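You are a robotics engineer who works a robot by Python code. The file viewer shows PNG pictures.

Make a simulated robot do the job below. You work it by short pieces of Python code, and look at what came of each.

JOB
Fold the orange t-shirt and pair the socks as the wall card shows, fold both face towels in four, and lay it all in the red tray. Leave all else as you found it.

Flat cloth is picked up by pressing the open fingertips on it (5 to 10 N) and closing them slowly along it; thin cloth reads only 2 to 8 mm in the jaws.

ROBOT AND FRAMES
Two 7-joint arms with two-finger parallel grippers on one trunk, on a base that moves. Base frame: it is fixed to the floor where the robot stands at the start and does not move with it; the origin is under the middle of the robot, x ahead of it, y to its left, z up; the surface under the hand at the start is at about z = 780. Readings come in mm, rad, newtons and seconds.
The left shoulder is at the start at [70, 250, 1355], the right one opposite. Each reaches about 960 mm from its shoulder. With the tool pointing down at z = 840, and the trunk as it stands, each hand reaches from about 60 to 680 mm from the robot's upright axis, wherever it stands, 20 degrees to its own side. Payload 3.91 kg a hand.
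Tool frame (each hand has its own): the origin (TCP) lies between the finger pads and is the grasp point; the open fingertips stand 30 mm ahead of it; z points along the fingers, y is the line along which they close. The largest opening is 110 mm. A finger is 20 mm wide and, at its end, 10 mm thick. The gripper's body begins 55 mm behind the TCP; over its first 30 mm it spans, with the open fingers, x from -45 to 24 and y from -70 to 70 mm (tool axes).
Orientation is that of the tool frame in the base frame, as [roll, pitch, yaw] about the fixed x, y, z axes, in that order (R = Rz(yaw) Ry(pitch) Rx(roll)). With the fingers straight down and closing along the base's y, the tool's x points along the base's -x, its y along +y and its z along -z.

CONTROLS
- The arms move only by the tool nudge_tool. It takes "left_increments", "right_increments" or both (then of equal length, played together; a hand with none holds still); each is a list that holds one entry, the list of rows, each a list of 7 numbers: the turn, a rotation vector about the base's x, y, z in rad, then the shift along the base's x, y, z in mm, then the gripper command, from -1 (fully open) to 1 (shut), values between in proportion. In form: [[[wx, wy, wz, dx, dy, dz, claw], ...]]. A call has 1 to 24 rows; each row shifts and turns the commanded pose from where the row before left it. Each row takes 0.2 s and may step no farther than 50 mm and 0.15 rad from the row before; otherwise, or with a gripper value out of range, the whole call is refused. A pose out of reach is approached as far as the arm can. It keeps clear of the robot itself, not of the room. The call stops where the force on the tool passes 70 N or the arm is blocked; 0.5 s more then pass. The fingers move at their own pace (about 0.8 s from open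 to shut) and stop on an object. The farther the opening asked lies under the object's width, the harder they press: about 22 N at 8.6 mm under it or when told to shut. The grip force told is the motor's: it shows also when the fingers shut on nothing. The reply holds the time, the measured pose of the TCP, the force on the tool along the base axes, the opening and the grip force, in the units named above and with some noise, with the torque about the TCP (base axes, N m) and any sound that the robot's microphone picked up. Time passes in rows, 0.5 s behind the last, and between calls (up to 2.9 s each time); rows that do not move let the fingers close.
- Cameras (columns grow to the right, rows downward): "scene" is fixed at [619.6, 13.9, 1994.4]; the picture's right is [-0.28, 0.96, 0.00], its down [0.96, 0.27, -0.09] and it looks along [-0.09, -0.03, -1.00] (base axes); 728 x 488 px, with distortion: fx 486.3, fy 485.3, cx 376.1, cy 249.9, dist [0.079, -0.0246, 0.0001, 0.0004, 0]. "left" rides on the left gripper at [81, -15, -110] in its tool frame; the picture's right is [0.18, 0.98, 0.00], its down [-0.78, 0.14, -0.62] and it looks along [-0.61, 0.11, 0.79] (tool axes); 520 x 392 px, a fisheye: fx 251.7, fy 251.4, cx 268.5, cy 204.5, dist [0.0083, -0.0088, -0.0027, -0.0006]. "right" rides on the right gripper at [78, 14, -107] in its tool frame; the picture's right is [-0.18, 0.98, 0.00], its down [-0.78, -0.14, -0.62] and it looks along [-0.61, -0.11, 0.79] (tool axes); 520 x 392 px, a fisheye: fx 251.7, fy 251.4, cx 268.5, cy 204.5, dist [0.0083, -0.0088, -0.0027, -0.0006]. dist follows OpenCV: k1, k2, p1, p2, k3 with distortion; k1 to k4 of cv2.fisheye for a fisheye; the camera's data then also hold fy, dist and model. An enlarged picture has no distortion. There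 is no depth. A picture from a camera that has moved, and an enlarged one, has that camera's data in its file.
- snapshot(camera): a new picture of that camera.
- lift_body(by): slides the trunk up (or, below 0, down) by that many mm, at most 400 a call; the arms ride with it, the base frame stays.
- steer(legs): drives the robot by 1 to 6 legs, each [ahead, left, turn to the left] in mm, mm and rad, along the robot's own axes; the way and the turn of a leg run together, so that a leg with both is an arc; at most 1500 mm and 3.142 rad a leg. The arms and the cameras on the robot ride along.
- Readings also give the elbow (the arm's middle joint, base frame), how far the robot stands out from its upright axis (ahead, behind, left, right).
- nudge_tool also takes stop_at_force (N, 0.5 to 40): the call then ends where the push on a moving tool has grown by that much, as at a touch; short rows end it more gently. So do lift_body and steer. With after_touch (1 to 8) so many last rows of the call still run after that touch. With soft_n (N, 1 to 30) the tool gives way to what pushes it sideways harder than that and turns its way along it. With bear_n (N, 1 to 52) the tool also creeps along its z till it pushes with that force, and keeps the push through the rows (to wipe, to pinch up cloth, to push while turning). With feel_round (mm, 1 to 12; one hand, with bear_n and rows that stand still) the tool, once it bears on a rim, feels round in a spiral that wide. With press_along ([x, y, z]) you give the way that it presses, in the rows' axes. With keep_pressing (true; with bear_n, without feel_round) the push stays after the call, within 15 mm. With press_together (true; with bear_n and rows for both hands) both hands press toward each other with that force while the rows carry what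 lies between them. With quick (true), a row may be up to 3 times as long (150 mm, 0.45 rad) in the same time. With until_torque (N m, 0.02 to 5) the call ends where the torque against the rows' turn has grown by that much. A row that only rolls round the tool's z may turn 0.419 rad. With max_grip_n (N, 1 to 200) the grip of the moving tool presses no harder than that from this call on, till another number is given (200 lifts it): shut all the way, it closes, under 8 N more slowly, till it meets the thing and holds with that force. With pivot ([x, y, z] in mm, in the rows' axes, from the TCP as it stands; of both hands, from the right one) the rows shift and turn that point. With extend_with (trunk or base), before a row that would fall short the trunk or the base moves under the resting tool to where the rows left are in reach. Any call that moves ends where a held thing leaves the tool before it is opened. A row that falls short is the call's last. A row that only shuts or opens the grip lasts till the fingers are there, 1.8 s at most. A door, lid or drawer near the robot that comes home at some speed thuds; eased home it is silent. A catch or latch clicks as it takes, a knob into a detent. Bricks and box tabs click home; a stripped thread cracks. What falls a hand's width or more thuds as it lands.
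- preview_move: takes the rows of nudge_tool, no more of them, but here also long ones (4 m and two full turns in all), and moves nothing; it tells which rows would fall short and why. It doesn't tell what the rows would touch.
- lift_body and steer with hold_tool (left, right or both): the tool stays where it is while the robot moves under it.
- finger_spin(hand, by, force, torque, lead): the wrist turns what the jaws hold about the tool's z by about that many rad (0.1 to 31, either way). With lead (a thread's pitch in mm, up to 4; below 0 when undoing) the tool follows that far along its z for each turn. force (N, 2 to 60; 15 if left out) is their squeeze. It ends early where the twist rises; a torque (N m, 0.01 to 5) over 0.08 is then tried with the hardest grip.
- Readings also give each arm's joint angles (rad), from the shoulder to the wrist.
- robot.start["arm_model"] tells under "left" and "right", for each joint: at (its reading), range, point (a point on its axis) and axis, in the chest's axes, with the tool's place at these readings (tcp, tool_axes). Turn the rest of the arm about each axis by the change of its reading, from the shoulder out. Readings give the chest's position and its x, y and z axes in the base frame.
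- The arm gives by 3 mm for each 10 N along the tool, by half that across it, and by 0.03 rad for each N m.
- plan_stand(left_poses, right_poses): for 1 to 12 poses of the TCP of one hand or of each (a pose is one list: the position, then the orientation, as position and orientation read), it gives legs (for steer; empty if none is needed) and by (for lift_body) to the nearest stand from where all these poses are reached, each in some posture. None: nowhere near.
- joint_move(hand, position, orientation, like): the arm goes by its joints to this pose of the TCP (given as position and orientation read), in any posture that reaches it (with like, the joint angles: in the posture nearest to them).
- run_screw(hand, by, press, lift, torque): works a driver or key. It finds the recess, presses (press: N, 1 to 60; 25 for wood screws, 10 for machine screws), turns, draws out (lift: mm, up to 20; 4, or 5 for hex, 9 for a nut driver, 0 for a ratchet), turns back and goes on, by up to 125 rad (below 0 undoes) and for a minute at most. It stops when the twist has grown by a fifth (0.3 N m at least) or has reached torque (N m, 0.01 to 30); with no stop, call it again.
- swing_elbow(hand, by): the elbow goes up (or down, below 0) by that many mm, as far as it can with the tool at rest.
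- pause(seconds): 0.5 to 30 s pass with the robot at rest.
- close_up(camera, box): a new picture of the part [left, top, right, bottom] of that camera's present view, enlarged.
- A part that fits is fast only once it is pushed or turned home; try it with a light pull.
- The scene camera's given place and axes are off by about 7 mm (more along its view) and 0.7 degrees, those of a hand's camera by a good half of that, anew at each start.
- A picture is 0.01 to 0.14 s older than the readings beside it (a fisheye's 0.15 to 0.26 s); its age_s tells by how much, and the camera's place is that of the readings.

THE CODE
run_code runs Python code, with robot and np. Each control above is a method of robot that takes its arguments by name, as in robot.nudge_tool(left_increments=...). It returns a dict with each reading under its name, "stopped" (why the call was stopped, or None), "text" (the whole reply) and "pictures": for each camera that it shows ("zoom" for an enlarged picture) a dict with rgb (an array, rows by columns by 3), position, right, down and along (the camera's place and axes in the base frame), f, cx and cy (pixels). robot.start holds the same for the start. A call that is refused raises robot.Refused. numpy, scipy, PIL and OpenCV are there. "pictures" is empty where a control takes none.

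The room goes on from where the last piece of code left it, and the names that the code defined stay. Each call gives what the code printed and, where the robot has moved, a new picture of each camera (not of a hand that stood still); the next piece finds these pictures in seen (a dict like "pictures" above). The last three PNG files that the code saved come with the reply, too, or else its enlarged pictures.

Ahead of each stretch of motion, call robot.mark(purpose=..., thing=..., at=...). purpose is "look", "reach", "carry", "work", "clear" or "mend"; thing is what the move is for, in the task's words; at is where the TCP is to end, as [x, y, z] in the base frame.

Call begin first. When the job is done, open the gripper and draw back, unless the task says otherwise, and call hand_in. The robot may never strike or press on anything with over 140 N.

Request:
begin()

```text
The code runs in /workdir/runs/start0.
clock: 0.0
left_position: [600.0, 212.9, 997.7]
left_orientation: [-3.138, -0.004, 3.14]
left_force: [0.0, 0.0, 0.0]
left_torque: [0.0, 0.0, 0.0]
left_width: 110.0
left_grip_force: 0.1
left_joint angles: [0.583, 0.337, -0.466, 1.648, 0.581, -2.009, 0.518]
left_elbow: [294.0, 373.8, 1047.0]
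right_position: [498.8, -291.0, 1392.8]
right_orientation: [3.14, 0.003, 3.142]
right_force: [0.0, 0.0, 0.0]
right_torque: [0.0, 0.0, 0.0]
right_width: 110.0
right_grip_force: 0.0
right_joint angles: [-0.401, 2.384, 0.654, 1.894, -0.848, 1.424, -2.442]
right_elbow: [201.0, -516.0, 1623.9]
trunk travel left (down, up): [-790.0, 150.0]
robot x, y, heading: [2.1, -1.8, -0.002]
stands out: [660.0, 290.0, 450.0, 600.0]
chest position: [4.7, -0.7, 1354.5]
chest axes: [[1.0, 0.0, -0.0034], [0.0, 1.0, 0.0005], [0.0034, -0.0005, 1.0]]
at 0 s; pictures: scene, right, left
```

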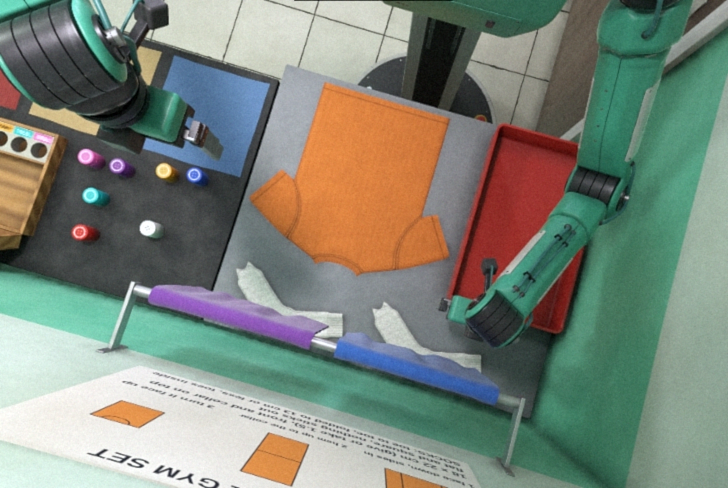

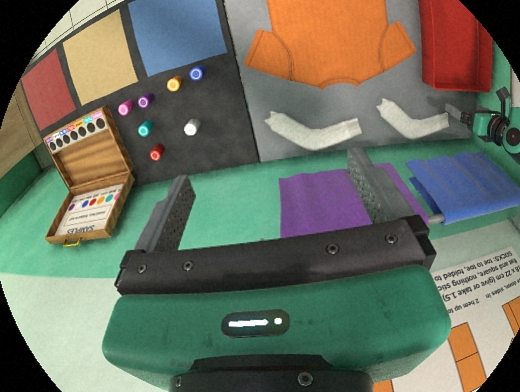

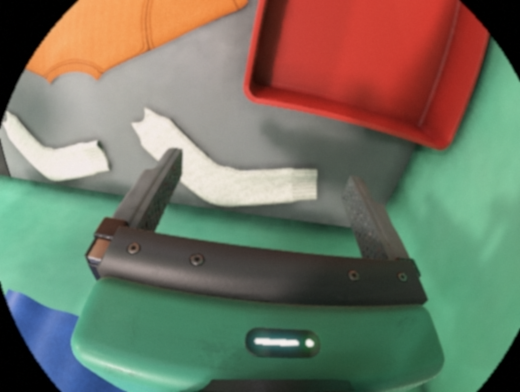

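```python
import numpy as np, cv2
from PIL import Image
print(robot.start.keys())
for k,v in robot.start['pictures'].items():
    print(k,{a:b for a,b in v.items() if a!='rgb'})
print(robot.start['arm_model'])
r=robot.close_up(camera='scene',box=[0,340,520,488])
print(r['text'])
z=r['pictures']['zoom']; print({a:b for a,b in z.items() if a!='rgb'}, z['rgb'].shape)
Image.fromarray(z['rgb'][::-1,::-1]).save('card.png')
```

```text
dict_keys(['stopped', 'text', 'clock', 'left_position', 'left_orientation', 'left_force', 'left_torque', 'left_width', 'left_grip_force', 'left_joint angles', 'left_elbow', 'right_position', 'right_orientation', 'right_force', 'right_torque', 'right_width', 'right_grip_force', 'right_joint angles', 'right_elbow', 'trunk travel left (down, up)', 'robot x, y, heading', 'stands out', 'chest position', 'chest axes', 'pictures', 'arm_model'])
scene {'position': array([ 619.6,   13.9, 1994.4]), 'right': array([-0.2755,  0.9613,  0.    ]), 'down': array([ 0.9573,  0.2744, -0.0907]), 'along': array([-0.0872, -0.025 , -0.9959]), 'f': 486.3, 'cx': 376.1, 'cy': 249.9, 'fy': 485.3, 'dist': array([ 0.079 , -0.0246,  0.0001,  0.0004,  0.    ]), 'model': 'radial', 'age_s': 0.021}
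right {'position': array([ 420.6, -278.1, 1499.1]), 'right': array([0.1785, 0.984 , 0.0034]), 'down': array([ 0.7731, -0.1425,  0.6179]), 'along': array([ 0.6085, -0.1077, -0.7862]), 'f': 251.7, 'cx': 268.5, 'cy': 204.5, 'fy': 251.4, 'dist': array([ 0.0083, -0.0088, -0.0027, -0.0006]), 'model': 'fisheye', 'age_s': 0.224}
left {'position': array([ 520.4,  199.3, 1108.3]), 'right': array([-0.1763,  0.9843, -0.0011]), 'down': array([0.7781, 0.1401, 0.6122]), 'along': array([ 0.6028,  0.107 , -0.7906]), 'f': 251.7, 'cx': 268.5, 'cy': 204.5, 'fy': 251.4, 'dist': array([ 0.0083, -0.0088, -0.0027, -0.0006]), 'model': 'fisheye', 'age_s': 0.184}
{'left': {'at': [0.58311, 0.33755, -0.466, 1.64724, 0.58189, -2.00975, 0.51801], 'range': [[-1.15192, 2.96706], [-0.40143, 2.56563], [-2.56563, 2.56563], [0.03491, 2.51327], [-2.86234, 2.86234], [-2.00713, 2.00713], [-3.00197, 3.00197]], 'point': [[65.4, 175.1, 0.5], [65.4, 250.7, 0.4], [128.0, 290.4, -93.9], [290.8, 374.5, -306.6], [395.3, 327.4, -270.8], [592.6, 214.8, -162.7], [592.8, 214.5, -217.7]], 'axis': [[0.0, -1.0, 0.0005], [0.8329, 0.0003, 0.5534], [-0.5222, -0.3307, 0.7861], [-0.2105, -0.8432, -0.4946], [-0.7841, 0.4478, -0.4297], [-0.4967, -0.8679, 0.002], [-0.0036, 0.0043, 1.0]], 'slides': [False, False, False, False, False, False, False], 'tcp': [593.3, 213.9, -352.7], 'tool_axes': [[-1.0, 0.0018, -0.0036], [0.0018, 1.0, -0.0043], [0.0036, -0.0043, -1.0]]}, 'right': {'at': [-0.40108, 2.38395, 0.65467, 1.89333, -0.84806, 1.42349, -2.44137], 'range': [[-1.15192, 2.96706], [-0.40143, 2.56563], [-2.56563, 2.56563], [0.03491, 2.51327], [-2.86234, 2.86234], [-2.00713, 2.00713], [-3.00197, 3.00197]], 'point': [[65.4, -173.7, 0.6], [65.4, -249.3, 0.7], [99.1, -331.7, 81.1], [195.8, -515.2, 270.3], [296.5, -450.0, 267.2], [487.3, -289.6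, 232.4], [487.9, -289.6, 177.4]], 'axis': [[0.0, -1.0, 0.0005], [-0.922, 0.0002, 0.3873], [0.2813, -0.6869, 0.6701], [-0.3502, 0.5767, 0.7381], [0.7581, 0.6373, -0.1382], [-0.6442, 0.7648, -0.007], [0.0111, 0.0002, -0.9999]], 'slides': [False, False, False, False, False, False, False], 'tcp': [489.4, -289.6, 42.4], 'tool_axes': [[-0.9999, 0.0002, -0.0111], [0.0002, 1.0, 0.0002], [0.0111, 0.0002, -0.9999]]}}
1.44 times; it has an f, cx and cy of its own
{'position': array([ 619.6,   13.9, 1994.4]), 'right': array([-0.2755,  0.9613,  0.    ]), 'down': array([ 0.9573,  0.2744, -0.0907]), 'along': array([-0.0872, -0.025 , -0.9959]), 'f': 700.7, 'cx': 522.5, 'cy': 131.5, 'age_s': 0.021} (485, 728, 3)
at 0 s; pictures: card.png
```

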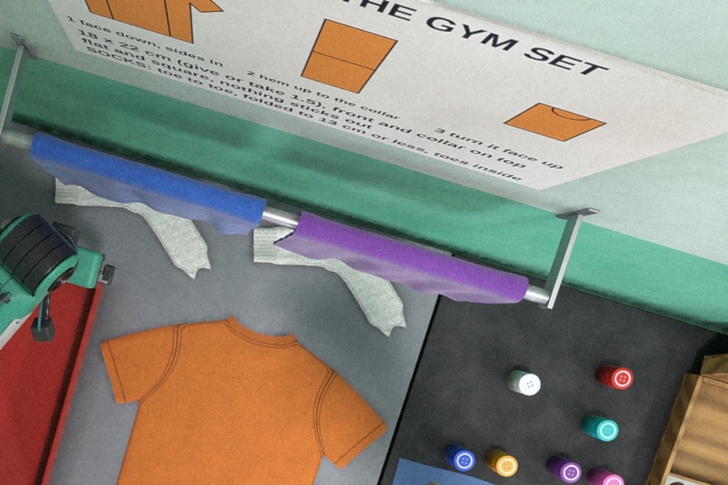

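```python
def unit(v): 
    v=np.array(v,float); return v/np.linalg.norm(v)
def Rcam(c): return np.array([c['right'],c['down'],c['along']],float)
def proj(c,P):
    P=np.atleast_2d(np.array(P,float))
    q=(P-np.array(c['position']))@Rcam(c).T
    x=q[:,0]/q[:,2]; y=q[:,1]/q[:,2]
    m=c.get('model'); fy=c.get('fy',c['f'])
    if m=='radial':
        k=c['dist']; r2=x*x+y*y; s=1+k[0]*r2+k[1]*r2**2+k[4]*r2**3
        xd=x*s+2*k[2]*x*y+k[3]*(r2+2*x*x); yd=y*s+k[2]*(r2+2*y*y)+2*k[3]*x*y
    elif m=='fisheye':
        k=c['dist']; rr=np.hypot(q[:,0],q[:,1]); th=np.arctan2(rr,q[:,2])
        td=th*(1+k[0]*th**2+k[1]*th**4+k[2]*th**6+k[3]*th**8)
        xd=td*q[:,0]/np.maximum(rr,1e-9); yd=td*q[:,1]/np.maximum(rr,1e-9)
    else: xd,yd=x,y
    uv=np.stack([c['f']*xd+c['cx'],fy*yd+c['cy']],1)
    if m!='fisheye': uv[q[:,2]<=0]=-1e4
    return uv
def ray(c,uv):
    uv=np.atleast_2d(np.array(uv,float)); m=c.get('model'); fy=c.get('fy',c['f'])
    K=np.array([[c['f'],0,c['cx']],[0,fy,c['cy']],[0,0,1.]])
    if m=='radial':
        p=cv2.undistortPoints(uv.reshape(-1,1,2),K,np.array(c['dist'])).reshape(-1,2)
        d=np.c_[p,np.ones(len(p))]
    elif m=='fisheye':
        k=c['dist']; xd=(uv[:,0]-c['cx'])/c['f']; yd=(uv[:,1]-c['cy'])/fy; td=np.hypot(xd,yd); th=td.copy()
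        for i in range(20): th=td/(1+k[0]*th**2+k[1]*th**4+k[2]*th**6+k[3]*th**8)
        d=np.c_[np.sin(th)*xd/np.maximum(td,1e-9),np.sin(th)*yd/np.maximum(td,1e-9),np.cos(th)]
    else:
        d=np.c_[(uv[:,0]-c['cx'])/c['f'],(uv[:,1]-c['cy'])/fy,np.ones(len(uv))]
    d=d@Rcam(c); return d/np.linalg.norm(d,axis=1,keepdims=True)
def hit(c,uv,z=780,axis=2):
    d=ray(c,uv); o=np.array(c['position'],float); t=(z-o[axis])/d[:,axis]
    return o+d*t[:,None]
def tri(cs,uvs):
    A=np.zeros((3,3)); b=np.zeros(3)
    for c,uv in zip(cs,uvs):
        d=ray(c,uv)[0]; M=np.eye(3)-np.outer(d,d); A+=M; b+=M@np.array(c['position'])
    p=np.linalg.solve(A,b)
    return p,[np.round(proj(c,p)[0]-uv,1) for c,uv in zip(cs,uvs)]
def ortho(c,x0,x1,y0,y1,z=780,s=2.0,grid=50,name=None):
    # top view as the robot sees it: up = +x, left = +y
    xs=np.arange(x1,x0,-1/s); ys=np.arange(y1,y0,-1/s)
    Y,X=np.meshgrid(ys,xs); P=np.c_[X.ravel(),Y.ravel(),np.full(X.size,z)]
    uv=proj(c,P).astype(np.float32)
    im=cv2.remap(c['rgb'],uv[:,0].reshape(X.shape),uv[:,1].reshape(X.shape),cv2.INTER_CUBIC)
    im=np.ascontiguousarray(im)
    if grid:
        ov=im.copy()
        for gx in range(int(np.ceil(x0/grid))*grid,int(x1)+1,grid):
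            r=int(round((x1-gx)*s)); cv2.line(ov,(0,r),(im.shape[1],r),(255,255,0),1)
        for gy in range(int(np.ceil(y0/grid))*grid,int(y1)+1,grid):
            cc=int(round((y1-gy)*s)); cv2.line(ov,(cc,0),(cc,im.shape[0]),(255,255,0),1)
        im=cv2.addWeighted(ov,0.35,im,0.65,0)
        for gx in range(int(np.ceil(x0/grid))*grid,int(x1)+1,grid):
            r=int(round((x1-gx)*s)); cv2.putText(im,str(gx),(2,r-2),0,0.4,(255,255,255),1)
        for gy in range(int(np.ceil(y0/grid))*grid,int(y1)+1,grid):
            cc=int(round((y1-gy)*s)); cv2.putText(im,str(gy),(cc+2,12),0,0.4,(255,255,255),1)
    if name: Image.fromarray(im).save(name)
    return im
def wallview(c,x,y0,y1,z0,z1,s=1.0,name=None,grid=50):
    zs=np.arange(z1,z0,-1/s); ys=np.arange(y1,y0,-1/s)
    Y,Z=np.meshgrid(ys,zs); P=np.c_[np.full(Y.size,x),Y.ravel(),Z.ravel()]
    uv=proj(c,P).astype(np.float32)
    im=cv2.remap(c['rgb'],uv[:,0].reshape(Y.shape),uv[:,1].reshape(Y.shape),cv2.INTER_CUBIC)
    im=np.ascontiguousarray(im)
    if grid:
        for g in range(int(np.ceil(z0/grid))*grid,int(z1)+1,grid):
            r=int(round((z1-g)*s)); cv2.line(im,(0,r),(8,r),(255,0,0),1); cv2.putText(im,str(g),(10,r+4),0,0.4,(255,0,0),1)
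        for g in range(int(np.ceil(y0/grid))*grid,int(y1)+1,grid):
            cc=int(round((y1-g)*s)); cv2.line(im,(cc,0),(cc,8),(255,0,0),1); cv2.putText(im,str(g),(cc-10,20),0,0.4,(255,0,0),1)
    if name: Image.fromarray(im).save(name)
    return im
S0=robot.start['pictures']
zc=robot.close_up(camera='scene',box=[60,350,520,488])['pictures']['zoom']
wallview(zc,850,-450,450,1150,1700,1.2,'card.png')
zr=robot.close_up(camera='right',box=[330,200,520,392])['pictures']['zoom']
Image.fromarray(zr['rgb'][::-1,::-1]).save('card2.png')
zs=robot.close_up(camera='scene',box=[180,40,620,420])['pictures']['zoom']
ortho(zs,100,900,-500,550,s=1.1,name='top.png')
```

```text
at 0 s; pictures: card.png, card2.png, top.png
```

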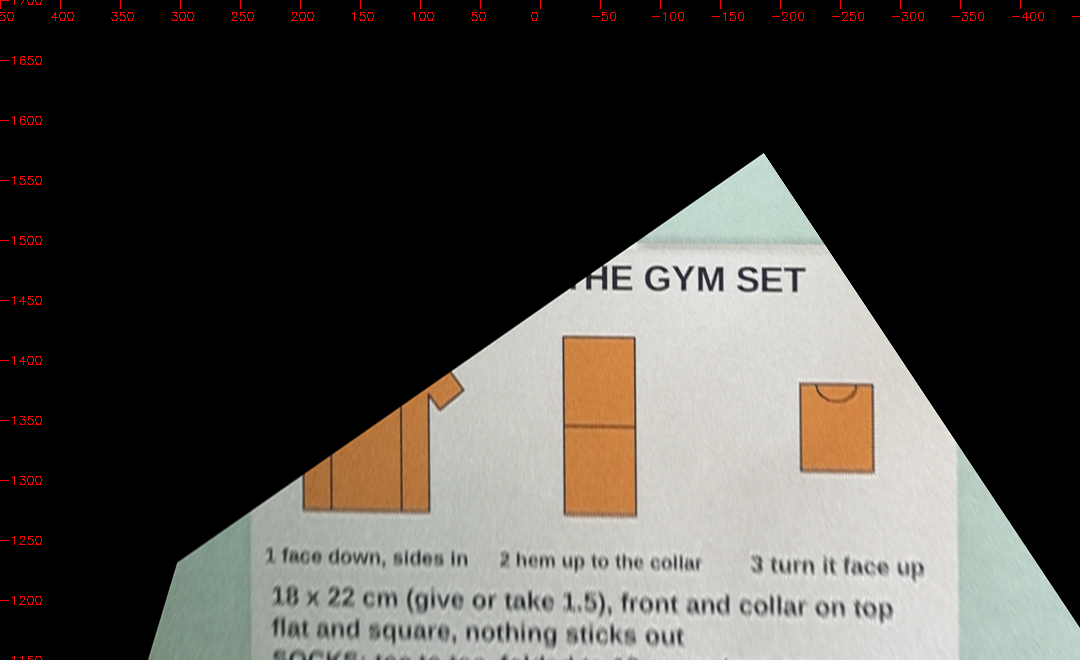

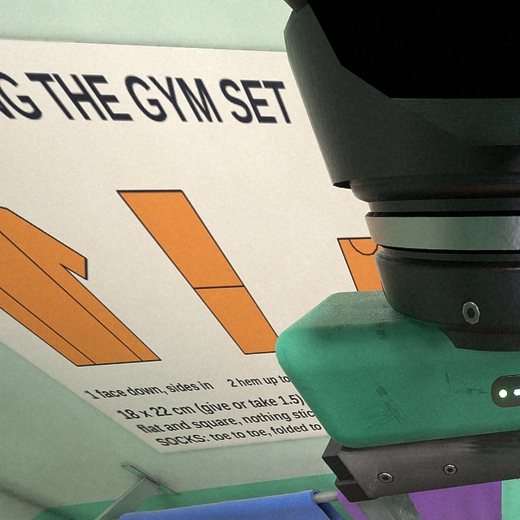

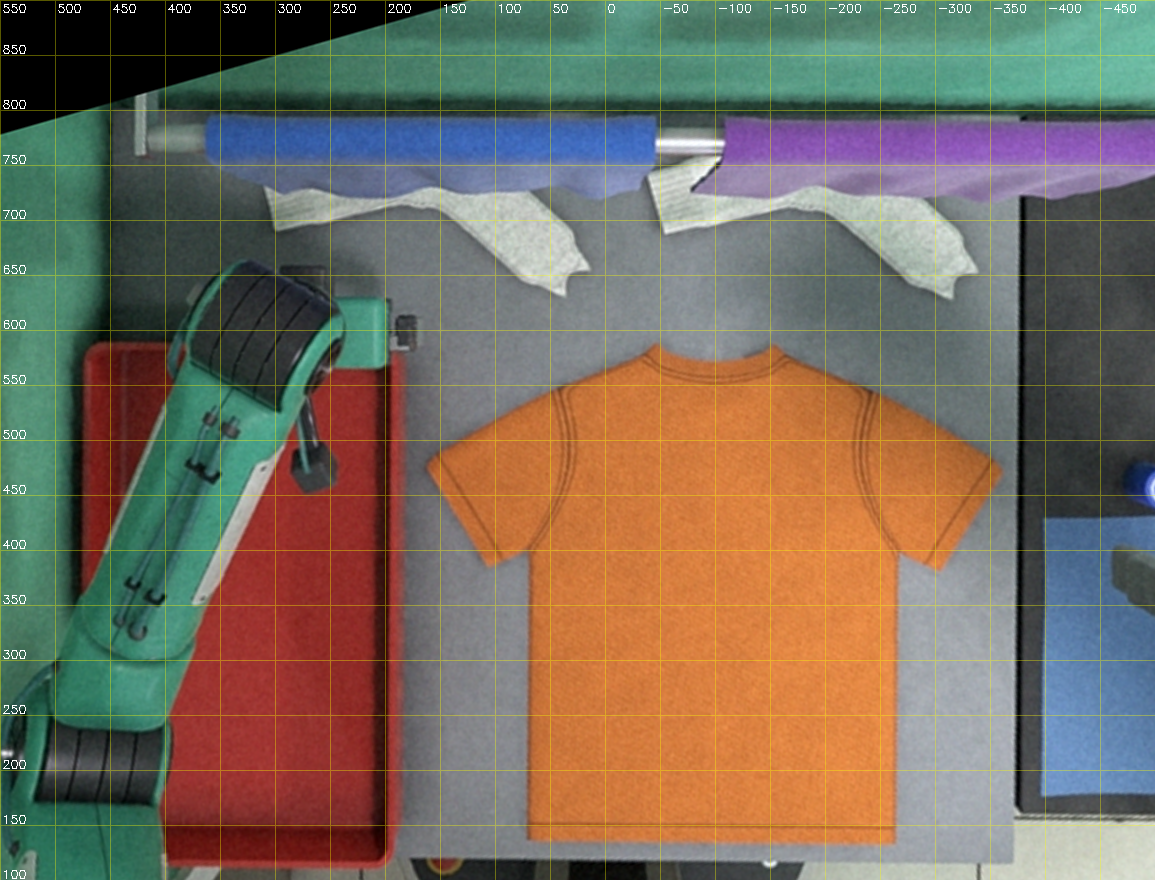

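```python
zc2=robot.close_up(camera='scene',box=[100,360,480,488])['pictures']['zoom']
wallview(zc2,850,-400,300,1080,1300,1.8,'card.png')
za=robot.close_up(camera='right',box=[250,130,520,260])['pictures']['zoom']
Image.fromarray(za['rgb'][::-1,::-1]).resize((1040,int(1040*za['rgb'].shape[0]/za['rgb'].shape[1])),Image.BICUBIC).save('towels.png')
zb=robot.close_up(camera='scene',box=[90,250,540,480])['pictures']['zoom']
Image.fromarray(zb['rgb'][::-1,::-1]).resize((1092,int(1092*zb['rgb'].shape[0]/zb['rgb'].shape[1])),Image.BICUBIC).save('rail.png')
```

```text
at 0 s; pictures: card.png, towels.png, rail.png
```

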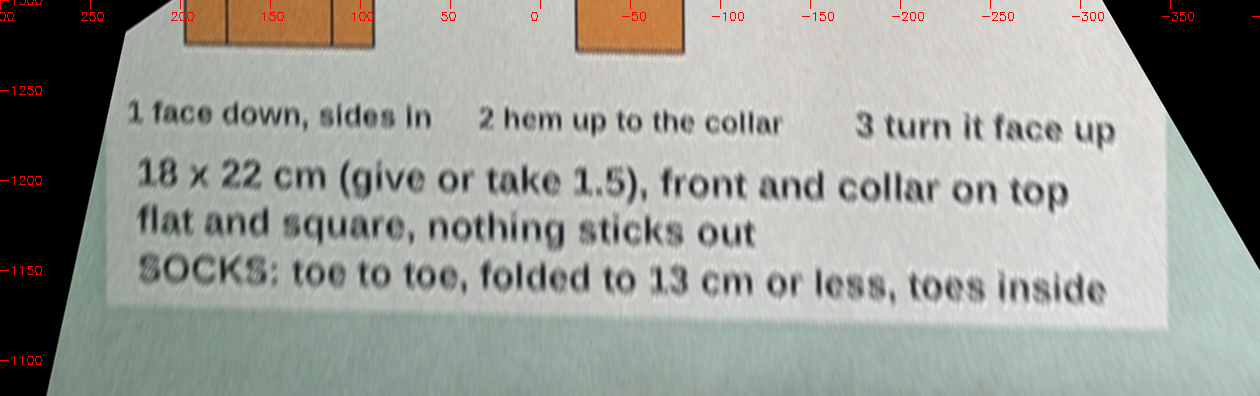

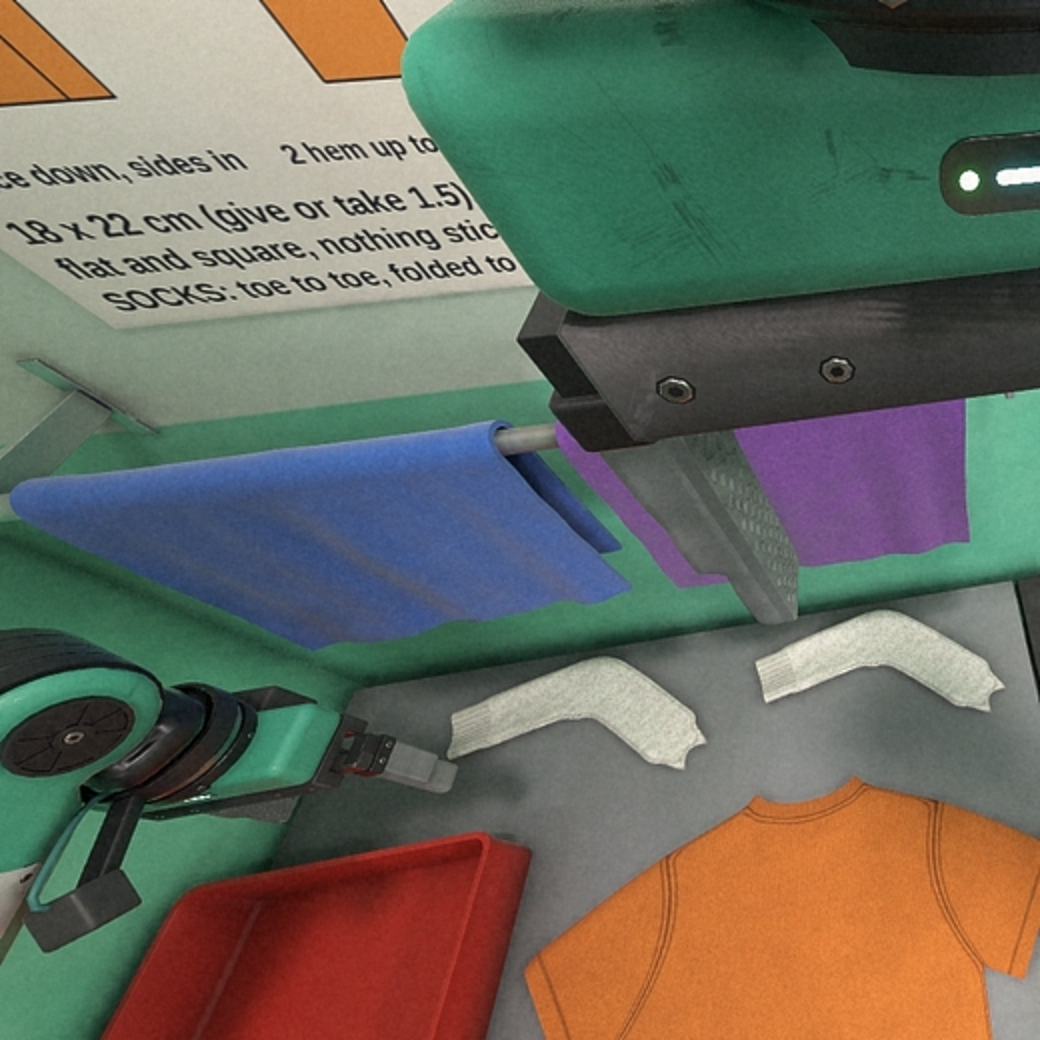

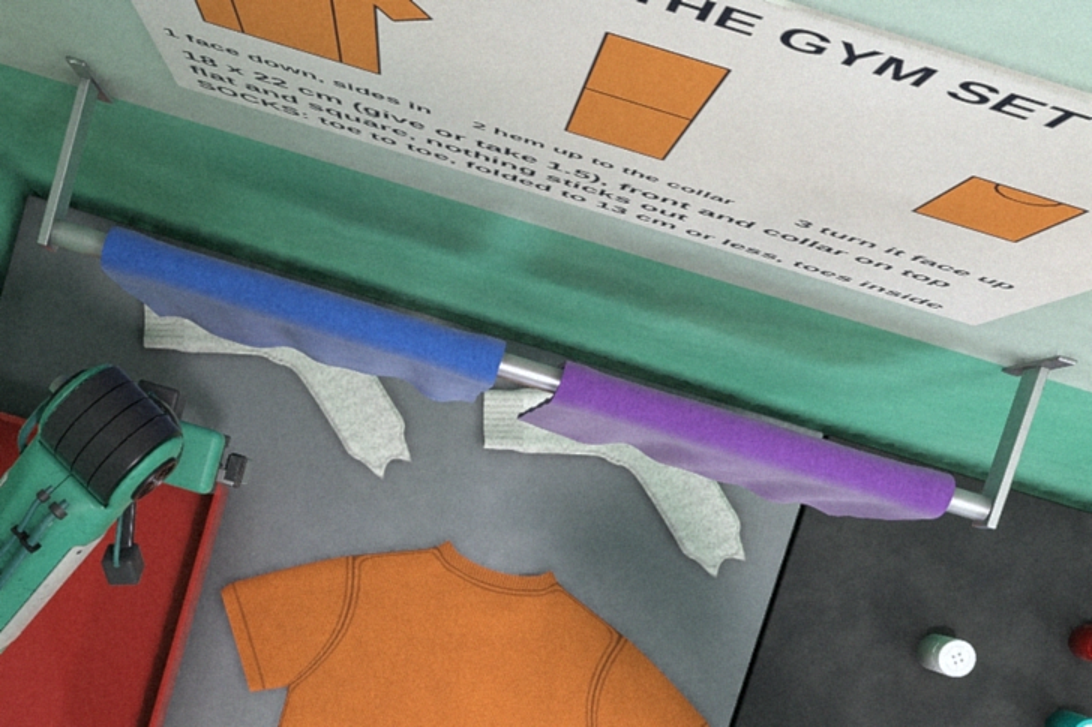

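```python
def up(c,name,k=2,flip=False):
    im=c['rgb']
    if flip: im=im[::-1,::-1]
    Image.fromarray(np.ascontiguousarray(im)).resize((int(im.shape[1]*k),int(im.shape[0]*k)),Image.BICUBIC).save(name)
up(S0['scene'],'a.png',2)
up(S0['right'],'b.png',2.5)
up(S0['left'],'c.png',2.5)
```

```text
at 0 s; pictures: a.png, b.png, c.png
```

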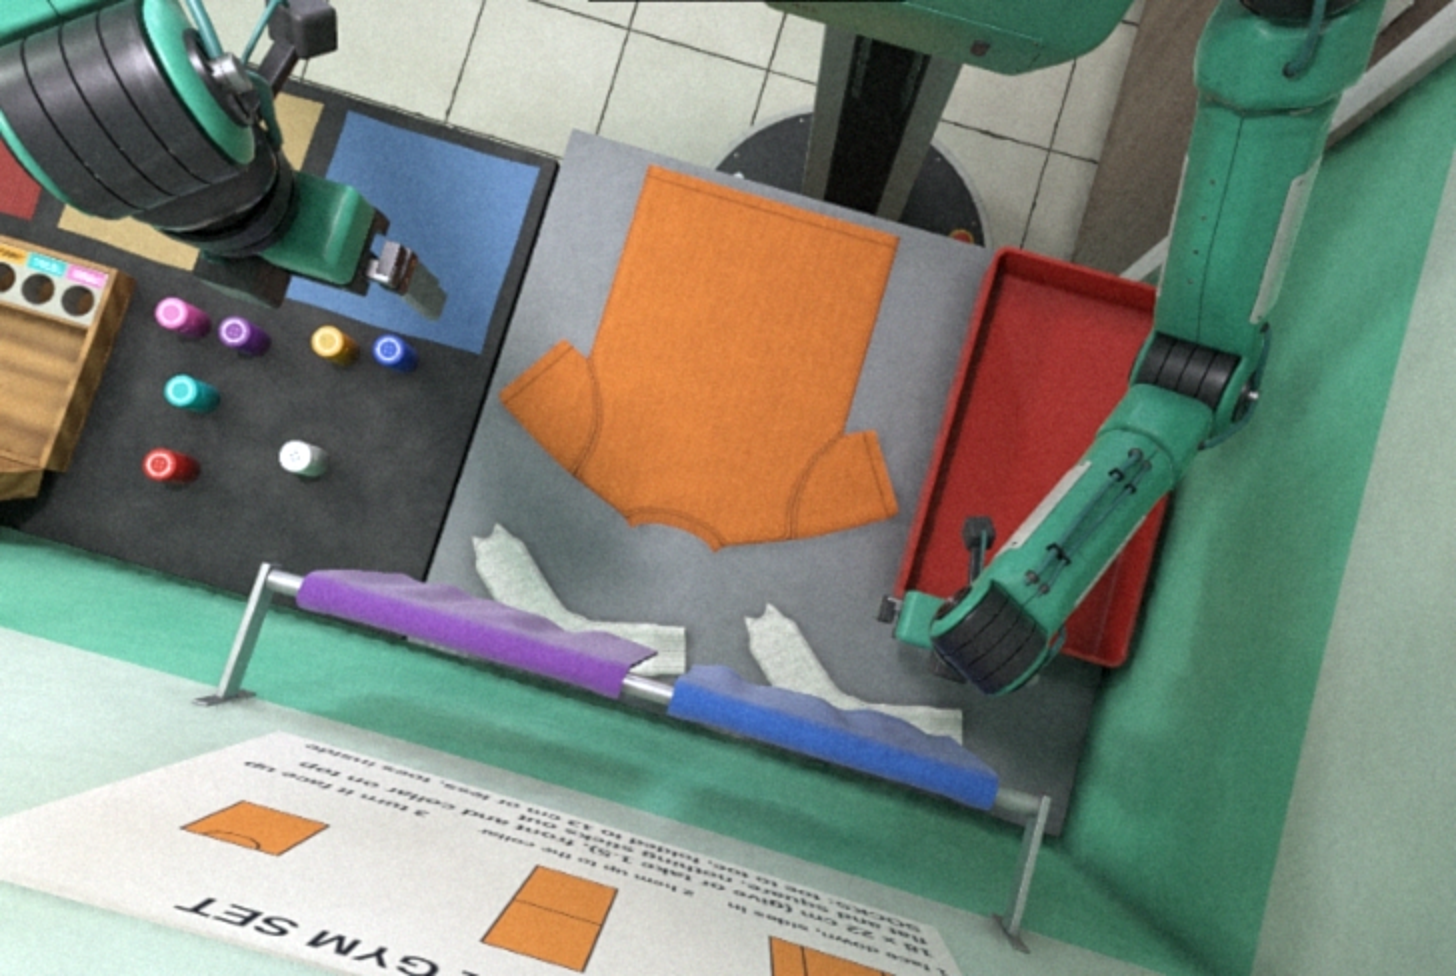

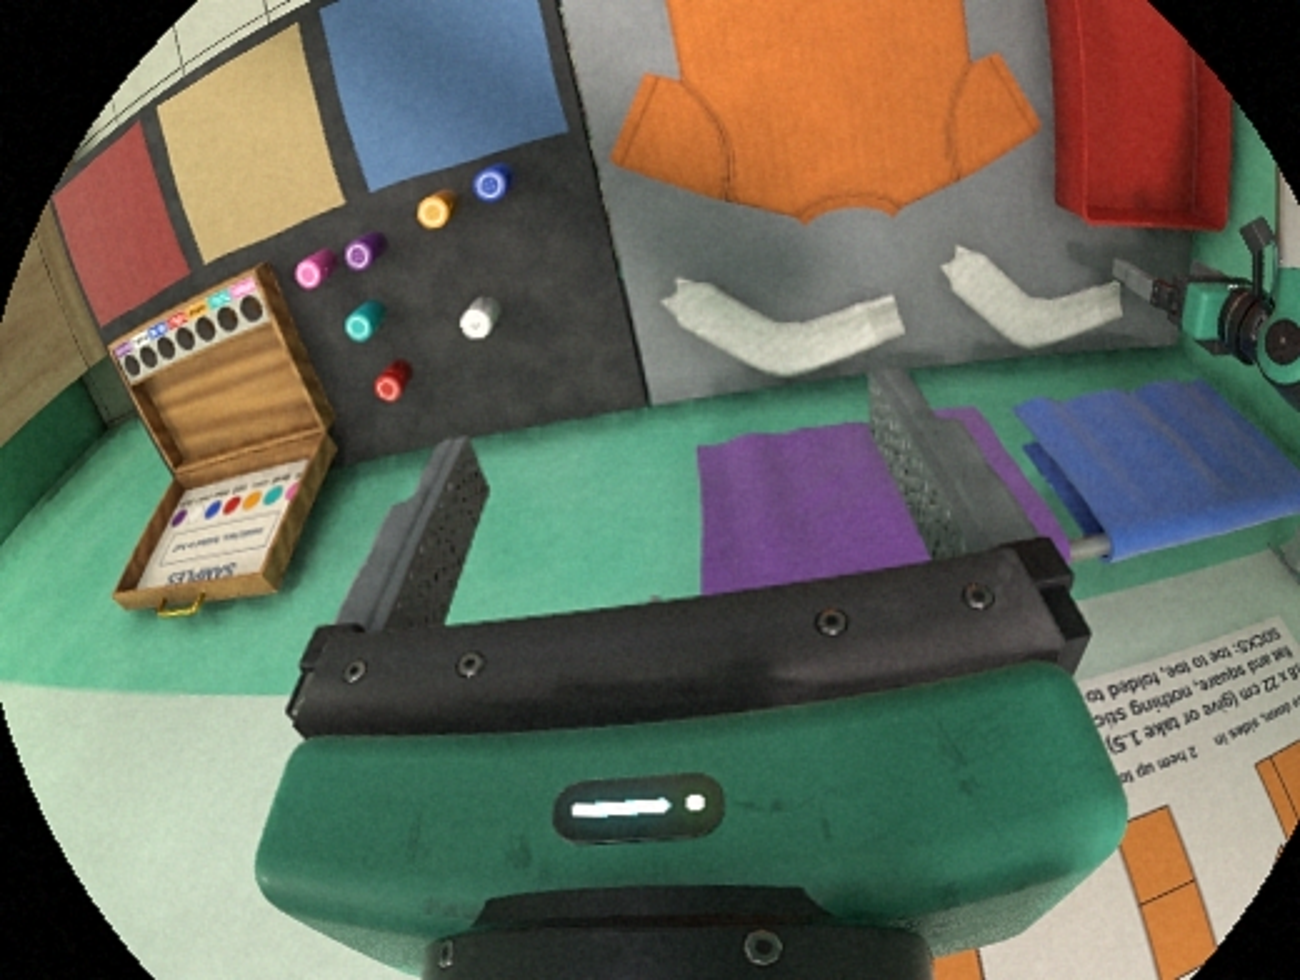

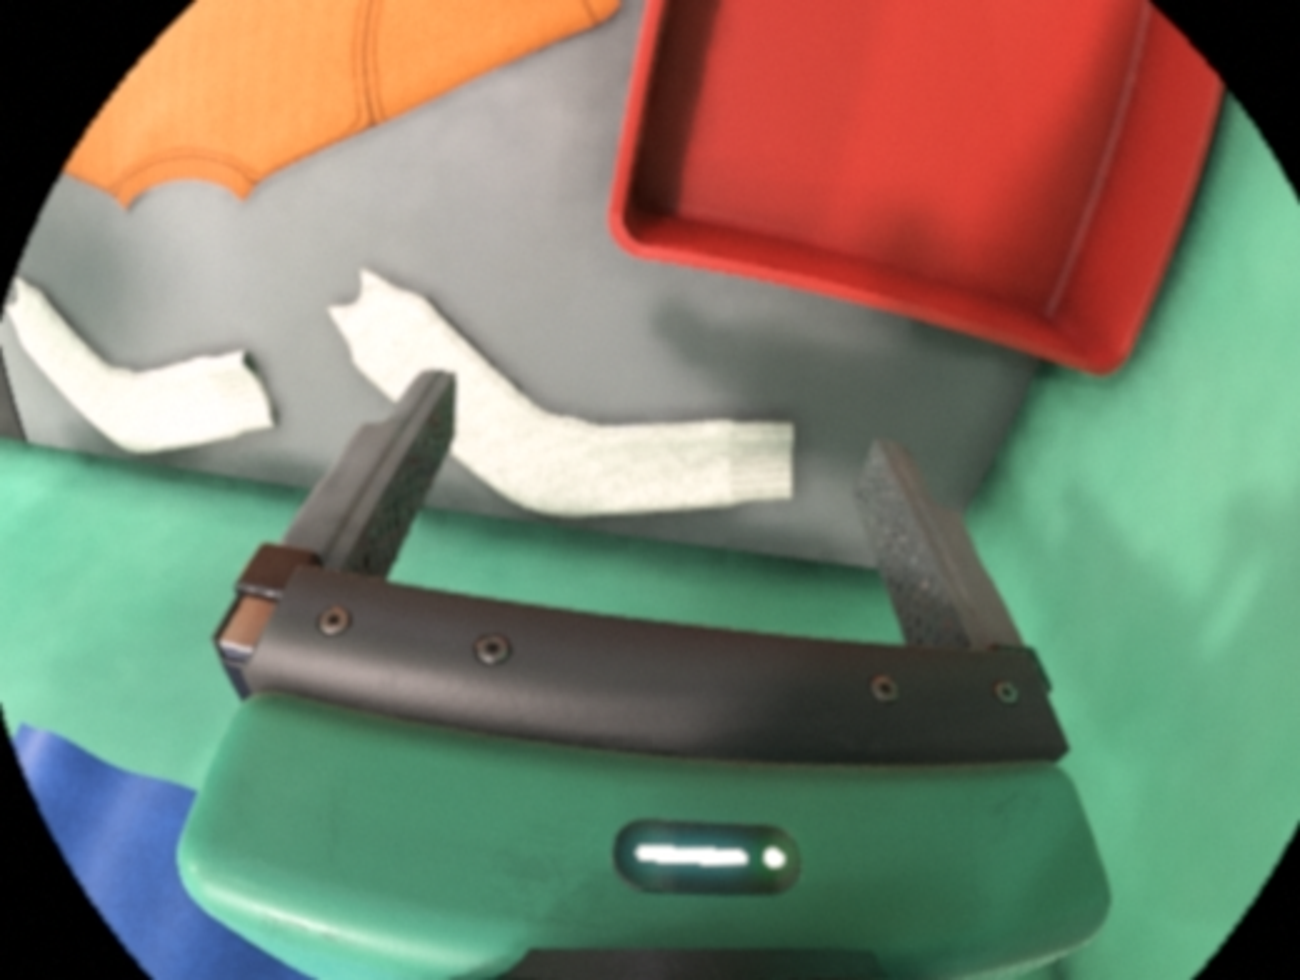

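```python
def d(u,v,k): return np.array([(u+.5)/k-.5,(v+.5)/k-.5])
Sc,Rc,Lc=S0['scene'],S0['right'],S0['left']
def T(name,s=None,r=None,l=None):
    cs=[];uv=[]
    if s: cs.append(Sc);uv.append(d(*s,2))
    if r: cs.append(Rc);uv.append(d(*r,2.5))
    if l: cs.append(Lc);uv.append(d(*l,2.5))
    p,e=tri(cs,uv); print(name,np.round(p),e, [np.round(hit(c,u,782)[0,:2]) for c,u in zip(cs,uv)])
T('collarR',(630,526),(803,224),(128,210))
T('collarL',(716,551),(896,216),(245,201))
T('sleeveL tip',(897,514),(1040,129),(620,12))
T('sleeveR tip',(500,398),(611,159))
T('sleeveR low',(567,341),(646,74))
T('sleeveL low',(876,430),(999,54))
T('toeL1',(769,603),(960,246),(362,268))
T('toeL2',(745,619),(941,265),(329,310))
T('cuffL',(962,711),(1119,283),(794,425))
T('cuffR',(685,627),(893,295),(243,352))
T('cuffR2',(686,674),(904,332),(273,425))
T('toeR1',(498,523),(679,278))
T('tray far left',(1122,665),(1226,228),(1118,372))
T('tray far right',None,(1085,224),(622,250))
T('table far left',(1060,836),(1178,345))
T('table far right',(405,638),(650,405))
T('blue top right',(670,712),(1112,558))
T('blue low right',(695,666),(1015,408),(20,724))
T('purple low left',(655,655),(975,408))
T('purple low right',(335,571),(698,446))
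T('green corner',(1252,976),None,(1300,420))
T('spool',(388,350),(490,184))
for nm,uv,z in [('wall corner low',(1075,845),780),('wall line',(1456,55),1000),('wall line',(1252,976),1000),('back',(0,628),1000),('back',(1100,945),1000)]:
    print(nm,hit(Sc,d(*uv,2),z).round())
```

```text
collarR [ 590. -154.  776.] [array([0. , 1.5]), array([-0.2, -1.2]), array([-0.8,  0.3])] [array([ 587., -155.]), array([ 592., -155.]), array([ 588., -146.])]
collarL [590. -42. 780.] [array([-0.1,  1.2]), array([-0. , -1.1]), array([-0.8,  0.4])] [array([587., -43.]), array([593., -43.]), array([589., -39.])]
sleeveL tip [482. 163. 770.] [array([-0.1,  1.3]), array([ 0.5, -1.9]), array([-2.4,  2.2])] [array([480., 161.]), array([487., 154.]), array([480., 167.])]
sleeveR tip [ 480. -351.  805.] [array([-0.4,  0.2]), array([ 0.2, -0.3])] [array([ 477., -357.]), array([ 483., -354.])]
sleeveR low [ 392. -295.  805.] [array([-1.6,  1.2]), array([ 0.8, -1.6])] [array([ 383., -298.]), array([ 395., -299.])]
sleeveL low [391. 106. 781.] [array([-1.4,  1.9]), array([ 0.6, -1.7])] [array([385., 108.]), array([396., 103.])]
toeL1 [632.  39. 780.] [array([0.2, 0.7]), array([-0.2, -1.3]), array([-0.8,  1.7])] [array([631.,  38.]), array([636.,  39.]), array([629.,  41.])]
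toeL2 [659.  15. 777.] [array([-0.1,  0.3]), array([ 0. , -0.5]), array([-0.2,  0.3])] [array([658.,  15.]), array([659.,  13.]), array([657.,  18.])]
cuffL [695. 303. 774.] [array([0.3, 1.2]), array([ 0.6, -0.8]), array([-2.2, -0.5])] [array([692., 300.]), array([695., 295.]), array([691., 304.])]
cuffR [689. -52. 784.] [array([0.2, 0.8]), array([-0.2, -0.8]), array([-0.6,  0.6])] [array([688., -54.]), array([693., -51.]), array([689., -52.])]
cuffR2 [743. -37. 782.] [array([-0.4,  0.3]), array([ 0.2, -0.3]), array([-0.1,  0. ])] [array([742., -36.]), array([745., -37.]), array([743., -37.])]
toeR1 [ 628. -305.  810.] [array([ 0., -0.]), array([0., 0.])] [array([ 628., -313.]), array([ 636., -306.])]
tray far left [586. 448. 845.] [array([0.1, 0.3]), array([ 1.2, -0.4]), array([-3.5, -0.5])] [array([584., 471.]), array([604., 510.]), array([600., 515.])]
tray far right [594. 189. 833.] [array([-0. , -0.9]), array([-0.5,  2.4])] [array([610., 226.]), array([604., 188.])]
table far left [803. 452. 768.] [array([-0.4,  0.3]), array([ 0.2, -0.3])] [array([800., 448.]), array([797., 437.])]
table far right [ 791. -372.  797.] [array([ 0.7, -0.1]), array([-0.4,  0.3])] [array([ 793., -379.]), array([ 798., -373.])]
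blue top right [ 726.  -20. 1231.] [array([ 1.3, -0.8]), array([-0.8,  0.9])] [array([792., -42.]), array([1234.,  418.])]
blue low right [ 706.  -19. 1053.] [array([-0.1,  0.2]), array([0.3, 0. ]), array([-0.3, -0.7])] [array([730., -28.]), array([879., 137.]), array([ 1620., -1088.])]
purple low left [ 706.  -58. 1046.] [array([ 0.5, -0.3]), array([-0.3,  0.4])] [array([731., -79.]), array([871.,  71.])]
purple low right [ 691. -326. 1104.] [array([17.5, -4.5]), array([-10.3,  11.4])] [array([ 739., -485.]), array([ 871., -322.])]
green corner [700. 580. 933.] [array([  1.8, -80.2]), array([-34.3,  90.8])] [array([888., 694.]), array([570., 770.])]
spool [ 470. -464.  883.] [array([ 0.5, -0.1]), array([-0.3,  0.4])] [array([ 457., -509.]), array([ 478., -493.])]
wall corner low [[806. 468. 780.]]
wall line [[-108.  556. 1000.]]
wall line [[ 840.  572. 1000.]]
back [[ 856. -685. 1000.]]
back [[ 855.  429. 1000.]]
at 0 s; pictures: none, as the robot has not moved
```

```python
from scipy.spatial.transform import Rotation as Ro, Slerp
def rpy2R(o): return Ro.from_euler('xyz',o).as_matrix()
def R2rpy(R): return Ro.from_matrix(R).as_euler('xyz')
def rv(v): return Ro.from_rotvec(v).as_matrix()
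RD=np.diag([-1.,1,-1])
def ori(yaw=0,lean=(0,0)):
    # yaw in deg about z from default (camera toward the robot); lean = (deg toward +x, deg toward +y) of the gripper body
    R=rv([0,0,np.radians(yaw)])@RD
    return rv(np.radians([-lean[1],lean[0],0]))@R
def pose(p,R): return list(map(float,p))+list(map(float,R2rpy(R)))
st=robot.start
for nm,uv,z in [('bracketR',(225,697),1220),('bracketL',(1010,932),1220),('railR',(268,578),1220),('railL',(1040,805),1220),('wl',(1252,976),1200),('wl',(1456,55),1200),('tray nr',(1000,247),838),('tray fl',(1128,668),838),('tray r',(897,595),838)]:
    print(nm,hit(Sc,d(*uv,2),z).round())
# left side fold, right side fold
for nm,L,Rr in [('left fold',[pose([455,130,810],ori()),pose([455,-140,820],ori(0,(0,-30)))],[pose([155,55,810],ori()),pose([155,-70,820],ori(0,(0,-30)))]),
  ('right fold',[pose([155,-250,810],ori()),pose([155,-120,820],ori(0,(0,30)))],[pose([455,-326,810],ori()),pose([455,-50,820],ori(0,(0,30)))]),
  ('right fold b',[pose([455,-326,810],ori()),pose([455,-50,820],ori(0,(0,30)))],[pose([155,-250,810],ori()),pose([155,-120,820],ori(0,(0,30)))]),
  ('hem',[pose([150,-33,810],ori(-90)),pose([570,-33,830],ori(-90,(30,0)))],[pose([150,-163,810],ori(90)),pose([570,-163,830],ori(90,(30,0)))]),
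  ('tray',[pose([200,375,1040],ori(-45)),pose([420,375,830],ori(-45))],[pose([200,245,1040],ori(90,(0,-20))),pose([420,245,830],ori(90,(0,-20)))]),
  ]:
    r=robot.plan_stand(left_poses=L,right_poses=Rr); print(nm,r if r is None else {k:v for k,v in r.items() if k in('legs','by','text')})
r=robot.preview_move(left_increments=[[[0,0,0,-145,-83,-180,0]]],right_increments=[[[0,0,0,-344,346,-575,0]]])
print(r)
```

```text
bracketR [[ 810. -353. 1220.]]
bracketL [[ 813.  271. 1220.]]
railR [[ 715. -352. 1220.]]
railL [[ 717.  271. 1220.]]
wl [[ 796.  460. 1200.]]
wl [[  38.  447. 1200.]]
tray nr [[139. 188. 838.]]
tray fl [[587. 457. 838.]]
tray r [[580. 180. 838.]]
left fold {'text': 'legs: [[0.0, 0.0, -0.262]]\nby: -100.0', 'legs': [[0.0, 0.0, -0.262]], 'by': -100.0}
right fold {'text': 'legs: [[-150.0, 0.0, 0.0]]\nby: -300.0', 'legs': [[-150.0, 0.0, 0.0]], 'by': -300.0}
right fold b {'text': 'legs: [[0.0, 0.0, -0.524]]\nby: -100.0', 'legs': [[0.0, 0.0, -0.524]], 'by': -100.0}
hem {'text': 'legs: [[75.0, 0.0, 0.0], [0.0, 0.0, -0.262]]\nby: -100.0', 'legs': [[75.0, 0.0, 0.0], [0.0, 0.0, -0.262]], 'by': -100.0}
tray {'text': 'legs: []\nby: -400.0', 'legs': [], 'by': -400.0}
{'stopped': None, 'text': 'right hand would fall short: row 1 (row 1: joint 1, 2 at its end (1 is at the shoulder); short by 401.0 mm and 0.0 rad; another posture of the arm reaches the last pose; with extend_with the robot looks for a place from which the rows are in reach)', 'right hand would fall short': 'row 1 (row 1: joint 1, 2 at its end (1 is at the shoulder); short by 401.0 mm and 0.0 rad; another posture of the arm reaches the last pose; with extend_with the robot looks for a place from which the rows are in reach)', 'pictures': {}}
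at 0 s; pictures: scene
```

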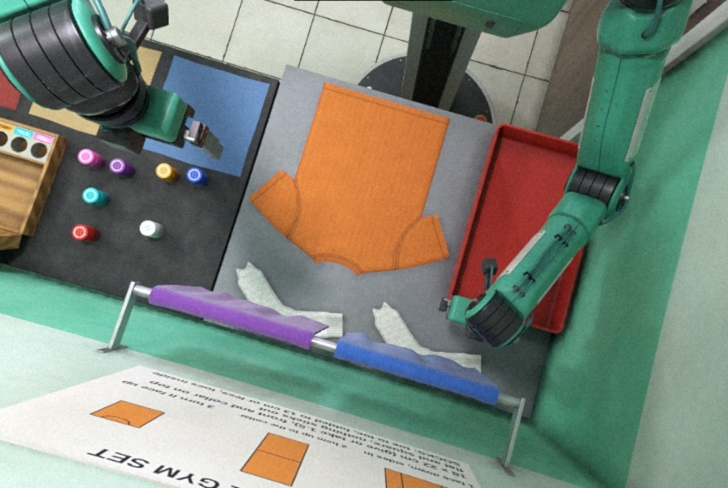

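```python
from scipy.optimize import least_squares
AM=st['arm_model']
def rod(a,t):
    K=np.array([[0,-a[2],a[1]],[a[2],0,-a[0]],[-a[1],a[0],0]]); return np.eye(3)+np.sin(t)*K+(1-np.cos(t))*K@K
class Arm:
    def __init__(s,h):
        m=AM[h]; s.h=h; s.q0=np.array(m['at']); s.lim=np.array(m['range']); s.P=np.array(m['point']); s.A=np.array([unit(a) for a in m['axis']])
        s.tcp=np.array(m['tcp']); s.R0=np.array(m['tool_axes']).T
    def fk(s,q,jac=False):
        R=np.eye(3); t=np.zeros(3); pts=[]; ax=[]
        for i in range(7):
            pts.append(R@s.P[i]+t); ax.append(R@s.A[i])
            Ri=rod(s.A[i],q[i]-s.q0[i]); ti=s.P[i]-Ri@s.P[i]
            t=R@ti+t; R=R@Ri
        p=R@s.tcp+t; Rt=R@s.R0; pts=np.array(pts); ax=np.array(ax)
        if jac:
            J=np.r_[np.cross(ax,p-pts).T,ax.T*300]; return p,Rt,pts,J
        return p,Rt,pts
    def ik(s,p,R,q,it=60):
        q=np.array(q,float)
        for k in range(it):
            pp,RR,pts,J=s.fk(q,True)
            e=np.r_[p-pp,300*Ro.from_matrix(R@RR.T).as_rotvec()]
            if np.linalg.norm(e)<0.3: break
            e=e*min(1,120/np.linalg.norm(e))
            W=np.ones(7)
            for _ in range(3):
                Jw=J*W; dq=W*(Jw.T@np.linalg.solve(Jw@Jw.T+100*np.eye(6),e))
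                bad=((q+dq<s.lim[:,0])|(q+dq>s.lim[:,1]))&(W>0)&((q<=s.lim[:,0]+1e-3)|(q>=s.lim[:,1]-1e-3))
                if not bad.any(): break
                W[bad]=0
            q=np.clip(q+dq,s.lim[:,0],s.lim[:,1])
        pp,RR,pts=s.fk(q); err=np.linalg.norm(np.r_[p-pp,300*Ro.from_matrix(R@RR.T).as_rotvec()])
        return q,err,pts
ARM={h:Arm(h) for h in('left','right')}
def stand(x=2,y=-2,hd=0,z=1354.5):
    R=rv([0,0,hd]); return (np.array([x,y,z])+R@[2.6,1,0],R)
def sols(h,p,R,S,n=40,seed=0):
    c,C=S; a=ARM[h]; rg=np.random.default_rng(seed); out=[]
    for i in range(n):
        q0=rg.uniform(a.lim[:,0],a.lim[:,1])*0.8
        q,e,pts=a.ik(C.T@(np.array(p,float)-c),C.T@R,q0)
        if e<1: out.append((q,(pts@C.T+c),np.min(np.r_[q-a.lim[:,0],a.lim[:,1]-q])))
    return out
for h in ARM:
    p,R,pts=ARM[h].fk(ARM[h].q0); print(h,p,np.round(R,2),np.linalg.norm(pts[3]-pts[1]),np.linalg.norm(pts[5]-pts[3]))
def best(h,p,R,S,n=30):
    s=sols(h,p,R,S,n)
    if not s: return 'none'
    s.sort(key=lambda t:-t[2]); q,pts,m=s[0]
    E=np.array([t[1][3] for t in s])
    return f"m={m:.2f} q={np.round(q,2)} elbow={pts[3].round()} n={len(s)} ey[{E[:,1].min():.0f},{E[:,1].max():.0f}]"
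import time;t0=time.time()
for S_ in [(2,-98,0,1354),(-60,-98,0,1200),(-100,-98,0,1150)]:
    S=stand(*S_); print(S_)
    for h,p,R in [('left',[455,130,810],ori()),('left',[455,-140,820],ori(0,(0,-30))),('right',[155,55,810],ori()),('right',[155,-70,820],ori(0,(0,-30))),
        ('right',[455,130,810],ori()),('left',[155,55,810],ori()),('left',[155,-70,820],ori(0,(0,-30))),('right',[455,-140,820],ori(0,(0,-30))),
        ('left',[150,-33,810],ori(90)),('left',[570,-33,830],ori(90,(30,0)))]:
        print(' ',h,p,best(h,p,R,S))
print(time.time()-t0)
```

```text
left [ 593.3  213.9 -352.7] [[-1.  0.  0.]
 [ 0.  1. -0.]
 [-0. -0. -1.]] 400.4754674134235 370.5327785770107
right [ 489.4 -289.6   42.4] [[-1.    0.    0.01]
 [ 0.    1.    0.  ]
 [-0.01  0.   -1.  ]] 400.48861407036287 370.54557074670316
(2, -98, 0, 1354)
  left [455, 130, 810] m=0.76 q=[ 0.87  0.79 -1.63  1.75  0.94 -1.15  1.12] elbow=[ 296.  423. 1162.] n=9 ey[9,423]
  left [455, -140, 820] m=0.28 q=[ 0.97 -0.08 -1.82  1.19 -2.15  1.73 -1.69] elbow=[ 395.  102. 1126.] n=8 ey[-12,102]
  right [155, 55, 810] m=0.33 q=[ 0.52 -0.07 -1.84  1.69  0.52 -1.6   1.9 ] elbow=[ 265. -299. 1008.] n=11 ey[-314,-177]
  right [155, -70, 820] m=0.42 q=[-0.66  0.05 -0.59  2.09  0.16 -1.26  0.44] elbow=[-160. -356. 1027.] n=7 ey[-527,-185]
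  right [455, 130, 810] m=0.10 q=[ 0.88 -0.3  -1.67  0.92 -2.18  1.29 -1.8 ] elbow=[ 359. -209. 1114.] n=11 ey[-209,-175]
  left [155, 55, 810] m=0.29 q=[-0.63  0.35 -0.56  2.22 -0.08 -1.53  0.65] elbow=[-138.  279. 1036.] n=11 ey[-4,418]
  left [155, -70, 820] m=0.30 q=[ 0.89 -0.06 -2.24  1.85  1.06 -1.71  2.25] elbow=[ 374.  113. 1096.] n=9 ey[-13,179]
  right [455, -140, 820] m=0.84 q=[ 0.88  0.59 -1.68  1.68 -1.99  0.7  -2.04] elbow=[ 335. -551. 1135.] n=11 ey[-551,-217]
  left [150, -33, 810] m=0.24 q=[-0.79 -0.16 -0.46  2.13 -0.44 -1.44  1.86] elbow=[-197.   79. 1065.] n=13 ey[-9,334]
  left [570, -33, 830] m=0.45 q=[ 1.02  0.14 -1.57  0.84 -1.59  1.56 -0.87] elbow=[ 411.  189. 1148.] n=14 ey[3,189]
(-60, -98, 0, 1200)
  left [455, 130, 810] m=0.64 q=[ 1.22  0.83 -1.66  1.87  1.23 -1.31  1.09] elbow=[ 274.  437. 1102.] n=6 ey[316,437]
  left [455, -140, 820] m=0.25 q=[ 1.53 -0.15 -2.13  1.33  1.62 -1.54  1.48] elbow=[ 401.   78. 1176.] n=4 ey[12,123]
  right [155, 55, 810] m=0.26 q=[ 0.96 -0.14 -1.79  1.93 -2.17  1.67 -1.04] elbow=[ 329. -271.  974.] n=8 ey[-285,-175]
  right [155, -70, 820] m=0.12 q=[-0.26  0.15 -0.8   2.4   0.28 -1.72  0.89] elbow=[ -81. -394.  813.] n=11 ey[-522,-182]
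  right [455, 130, 810] m=0.14 q=[ 1.11 -0.26 -1.52  1.07 -2.04  1.51 -1.81] elbow=[ 350. -224. 1033.] n=10 ey[-224,-175]
  left [155, 55, 810] none
  left [155, -70, 820] m=0.30 q=[ 1.34 -0.1  -2.11  2.12  1.46 -1.65  2.32] elbow=[ 392.   95. 1102.] n=5 ey[-16,150]
  right [455, -140, 820] m=0.71 q=[ 0.82  0.59 -1.19  1.81 -1.91  1.17 -2.11] elbow=[ 266. -553.  974.] n=8 ey[-553,-230]
  left [150, -33, 810] m=0.09 q=[ 0.76  0.46 -1.7   2.43 -2.42  1.79  0.35] elbow=[261. 314. 935.] n=11 ey[-12,316]
  left [570, -33, 830] m=0.32 q=[ 1.31  0.16 -1.69  0.88 -1.32  1.68 -0.84] elbow=[ 393.  196. 1098.] n=8 ey[126,197]
(-100, -98, 0, 1150)
  left [455, 130, 810] m=0.56 q=[ 1.21  0.81 -1.5   1.8   1.29 -1.45  1.  ] elbow=[ 241.  429. 1050.] n=8 ey[330,429]
  left [455, -140, 820] m=0.23 q=[ 1.66 -0.17 -2.17  1.27  1.75 -1.53  1.36] elbow=[ 359.   69. 1174.] n=4 ey[2,117]
  right [155, 55, 810] m=0.27 q=[ 1.14 -0.13 -1.73  1.94 -2.    1.64 -1.05] elbow=[ 325. -274.  984.] n=10 ey[-282,-174]
  right [155, -70, 820] m=0.09 q=[ 0.37  0.4  -1.15  2.42  0.65 -1.6   1.49] elbow=[ 112. -485.  804.] n=11 ey[-517,-181]
  right [455, 130, 810] m=0.12 q=[ 1.24 -0.28 -1.53  0.98 -1.91  1.51 -1.87] elbow=[ 327. -216. 1030.] n=9 ey[-216,-175]
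  left [155, 55, 810] none
  left [155, -70, 820] m=0.32 q=[ 1.54 -0.08 -2.06  2.14  1.6  -1.59  2.23] elbow=[ 365.  104. 1130.] n=5 ey[-15,158]
  right [455, -140, 820] m=0.77 q=[ 0.94  0.57 -1.17  1.74 -1.81  1.23 -2.13] elbow=[ 254. -545.  954.] n=8 ey[-545,-307]
  left [150, -33, 810] m=0.07 q=[ 0.91  0.46 -1.6   2.45 -2.2   1.8   0.35] elbow=[259. 313. 926.] n=8 ey[-12,313]
  left [570, -33, 830] m=0.37 q=[ 1.53  0.02 -2.13  0.69 -0.86  1.63 -1.02] elbow=[ 368.  146. 1124.] n=9 ey[111,164]
10.610448360443115
at 0 s; pictures: none, as the robot has not moved
```

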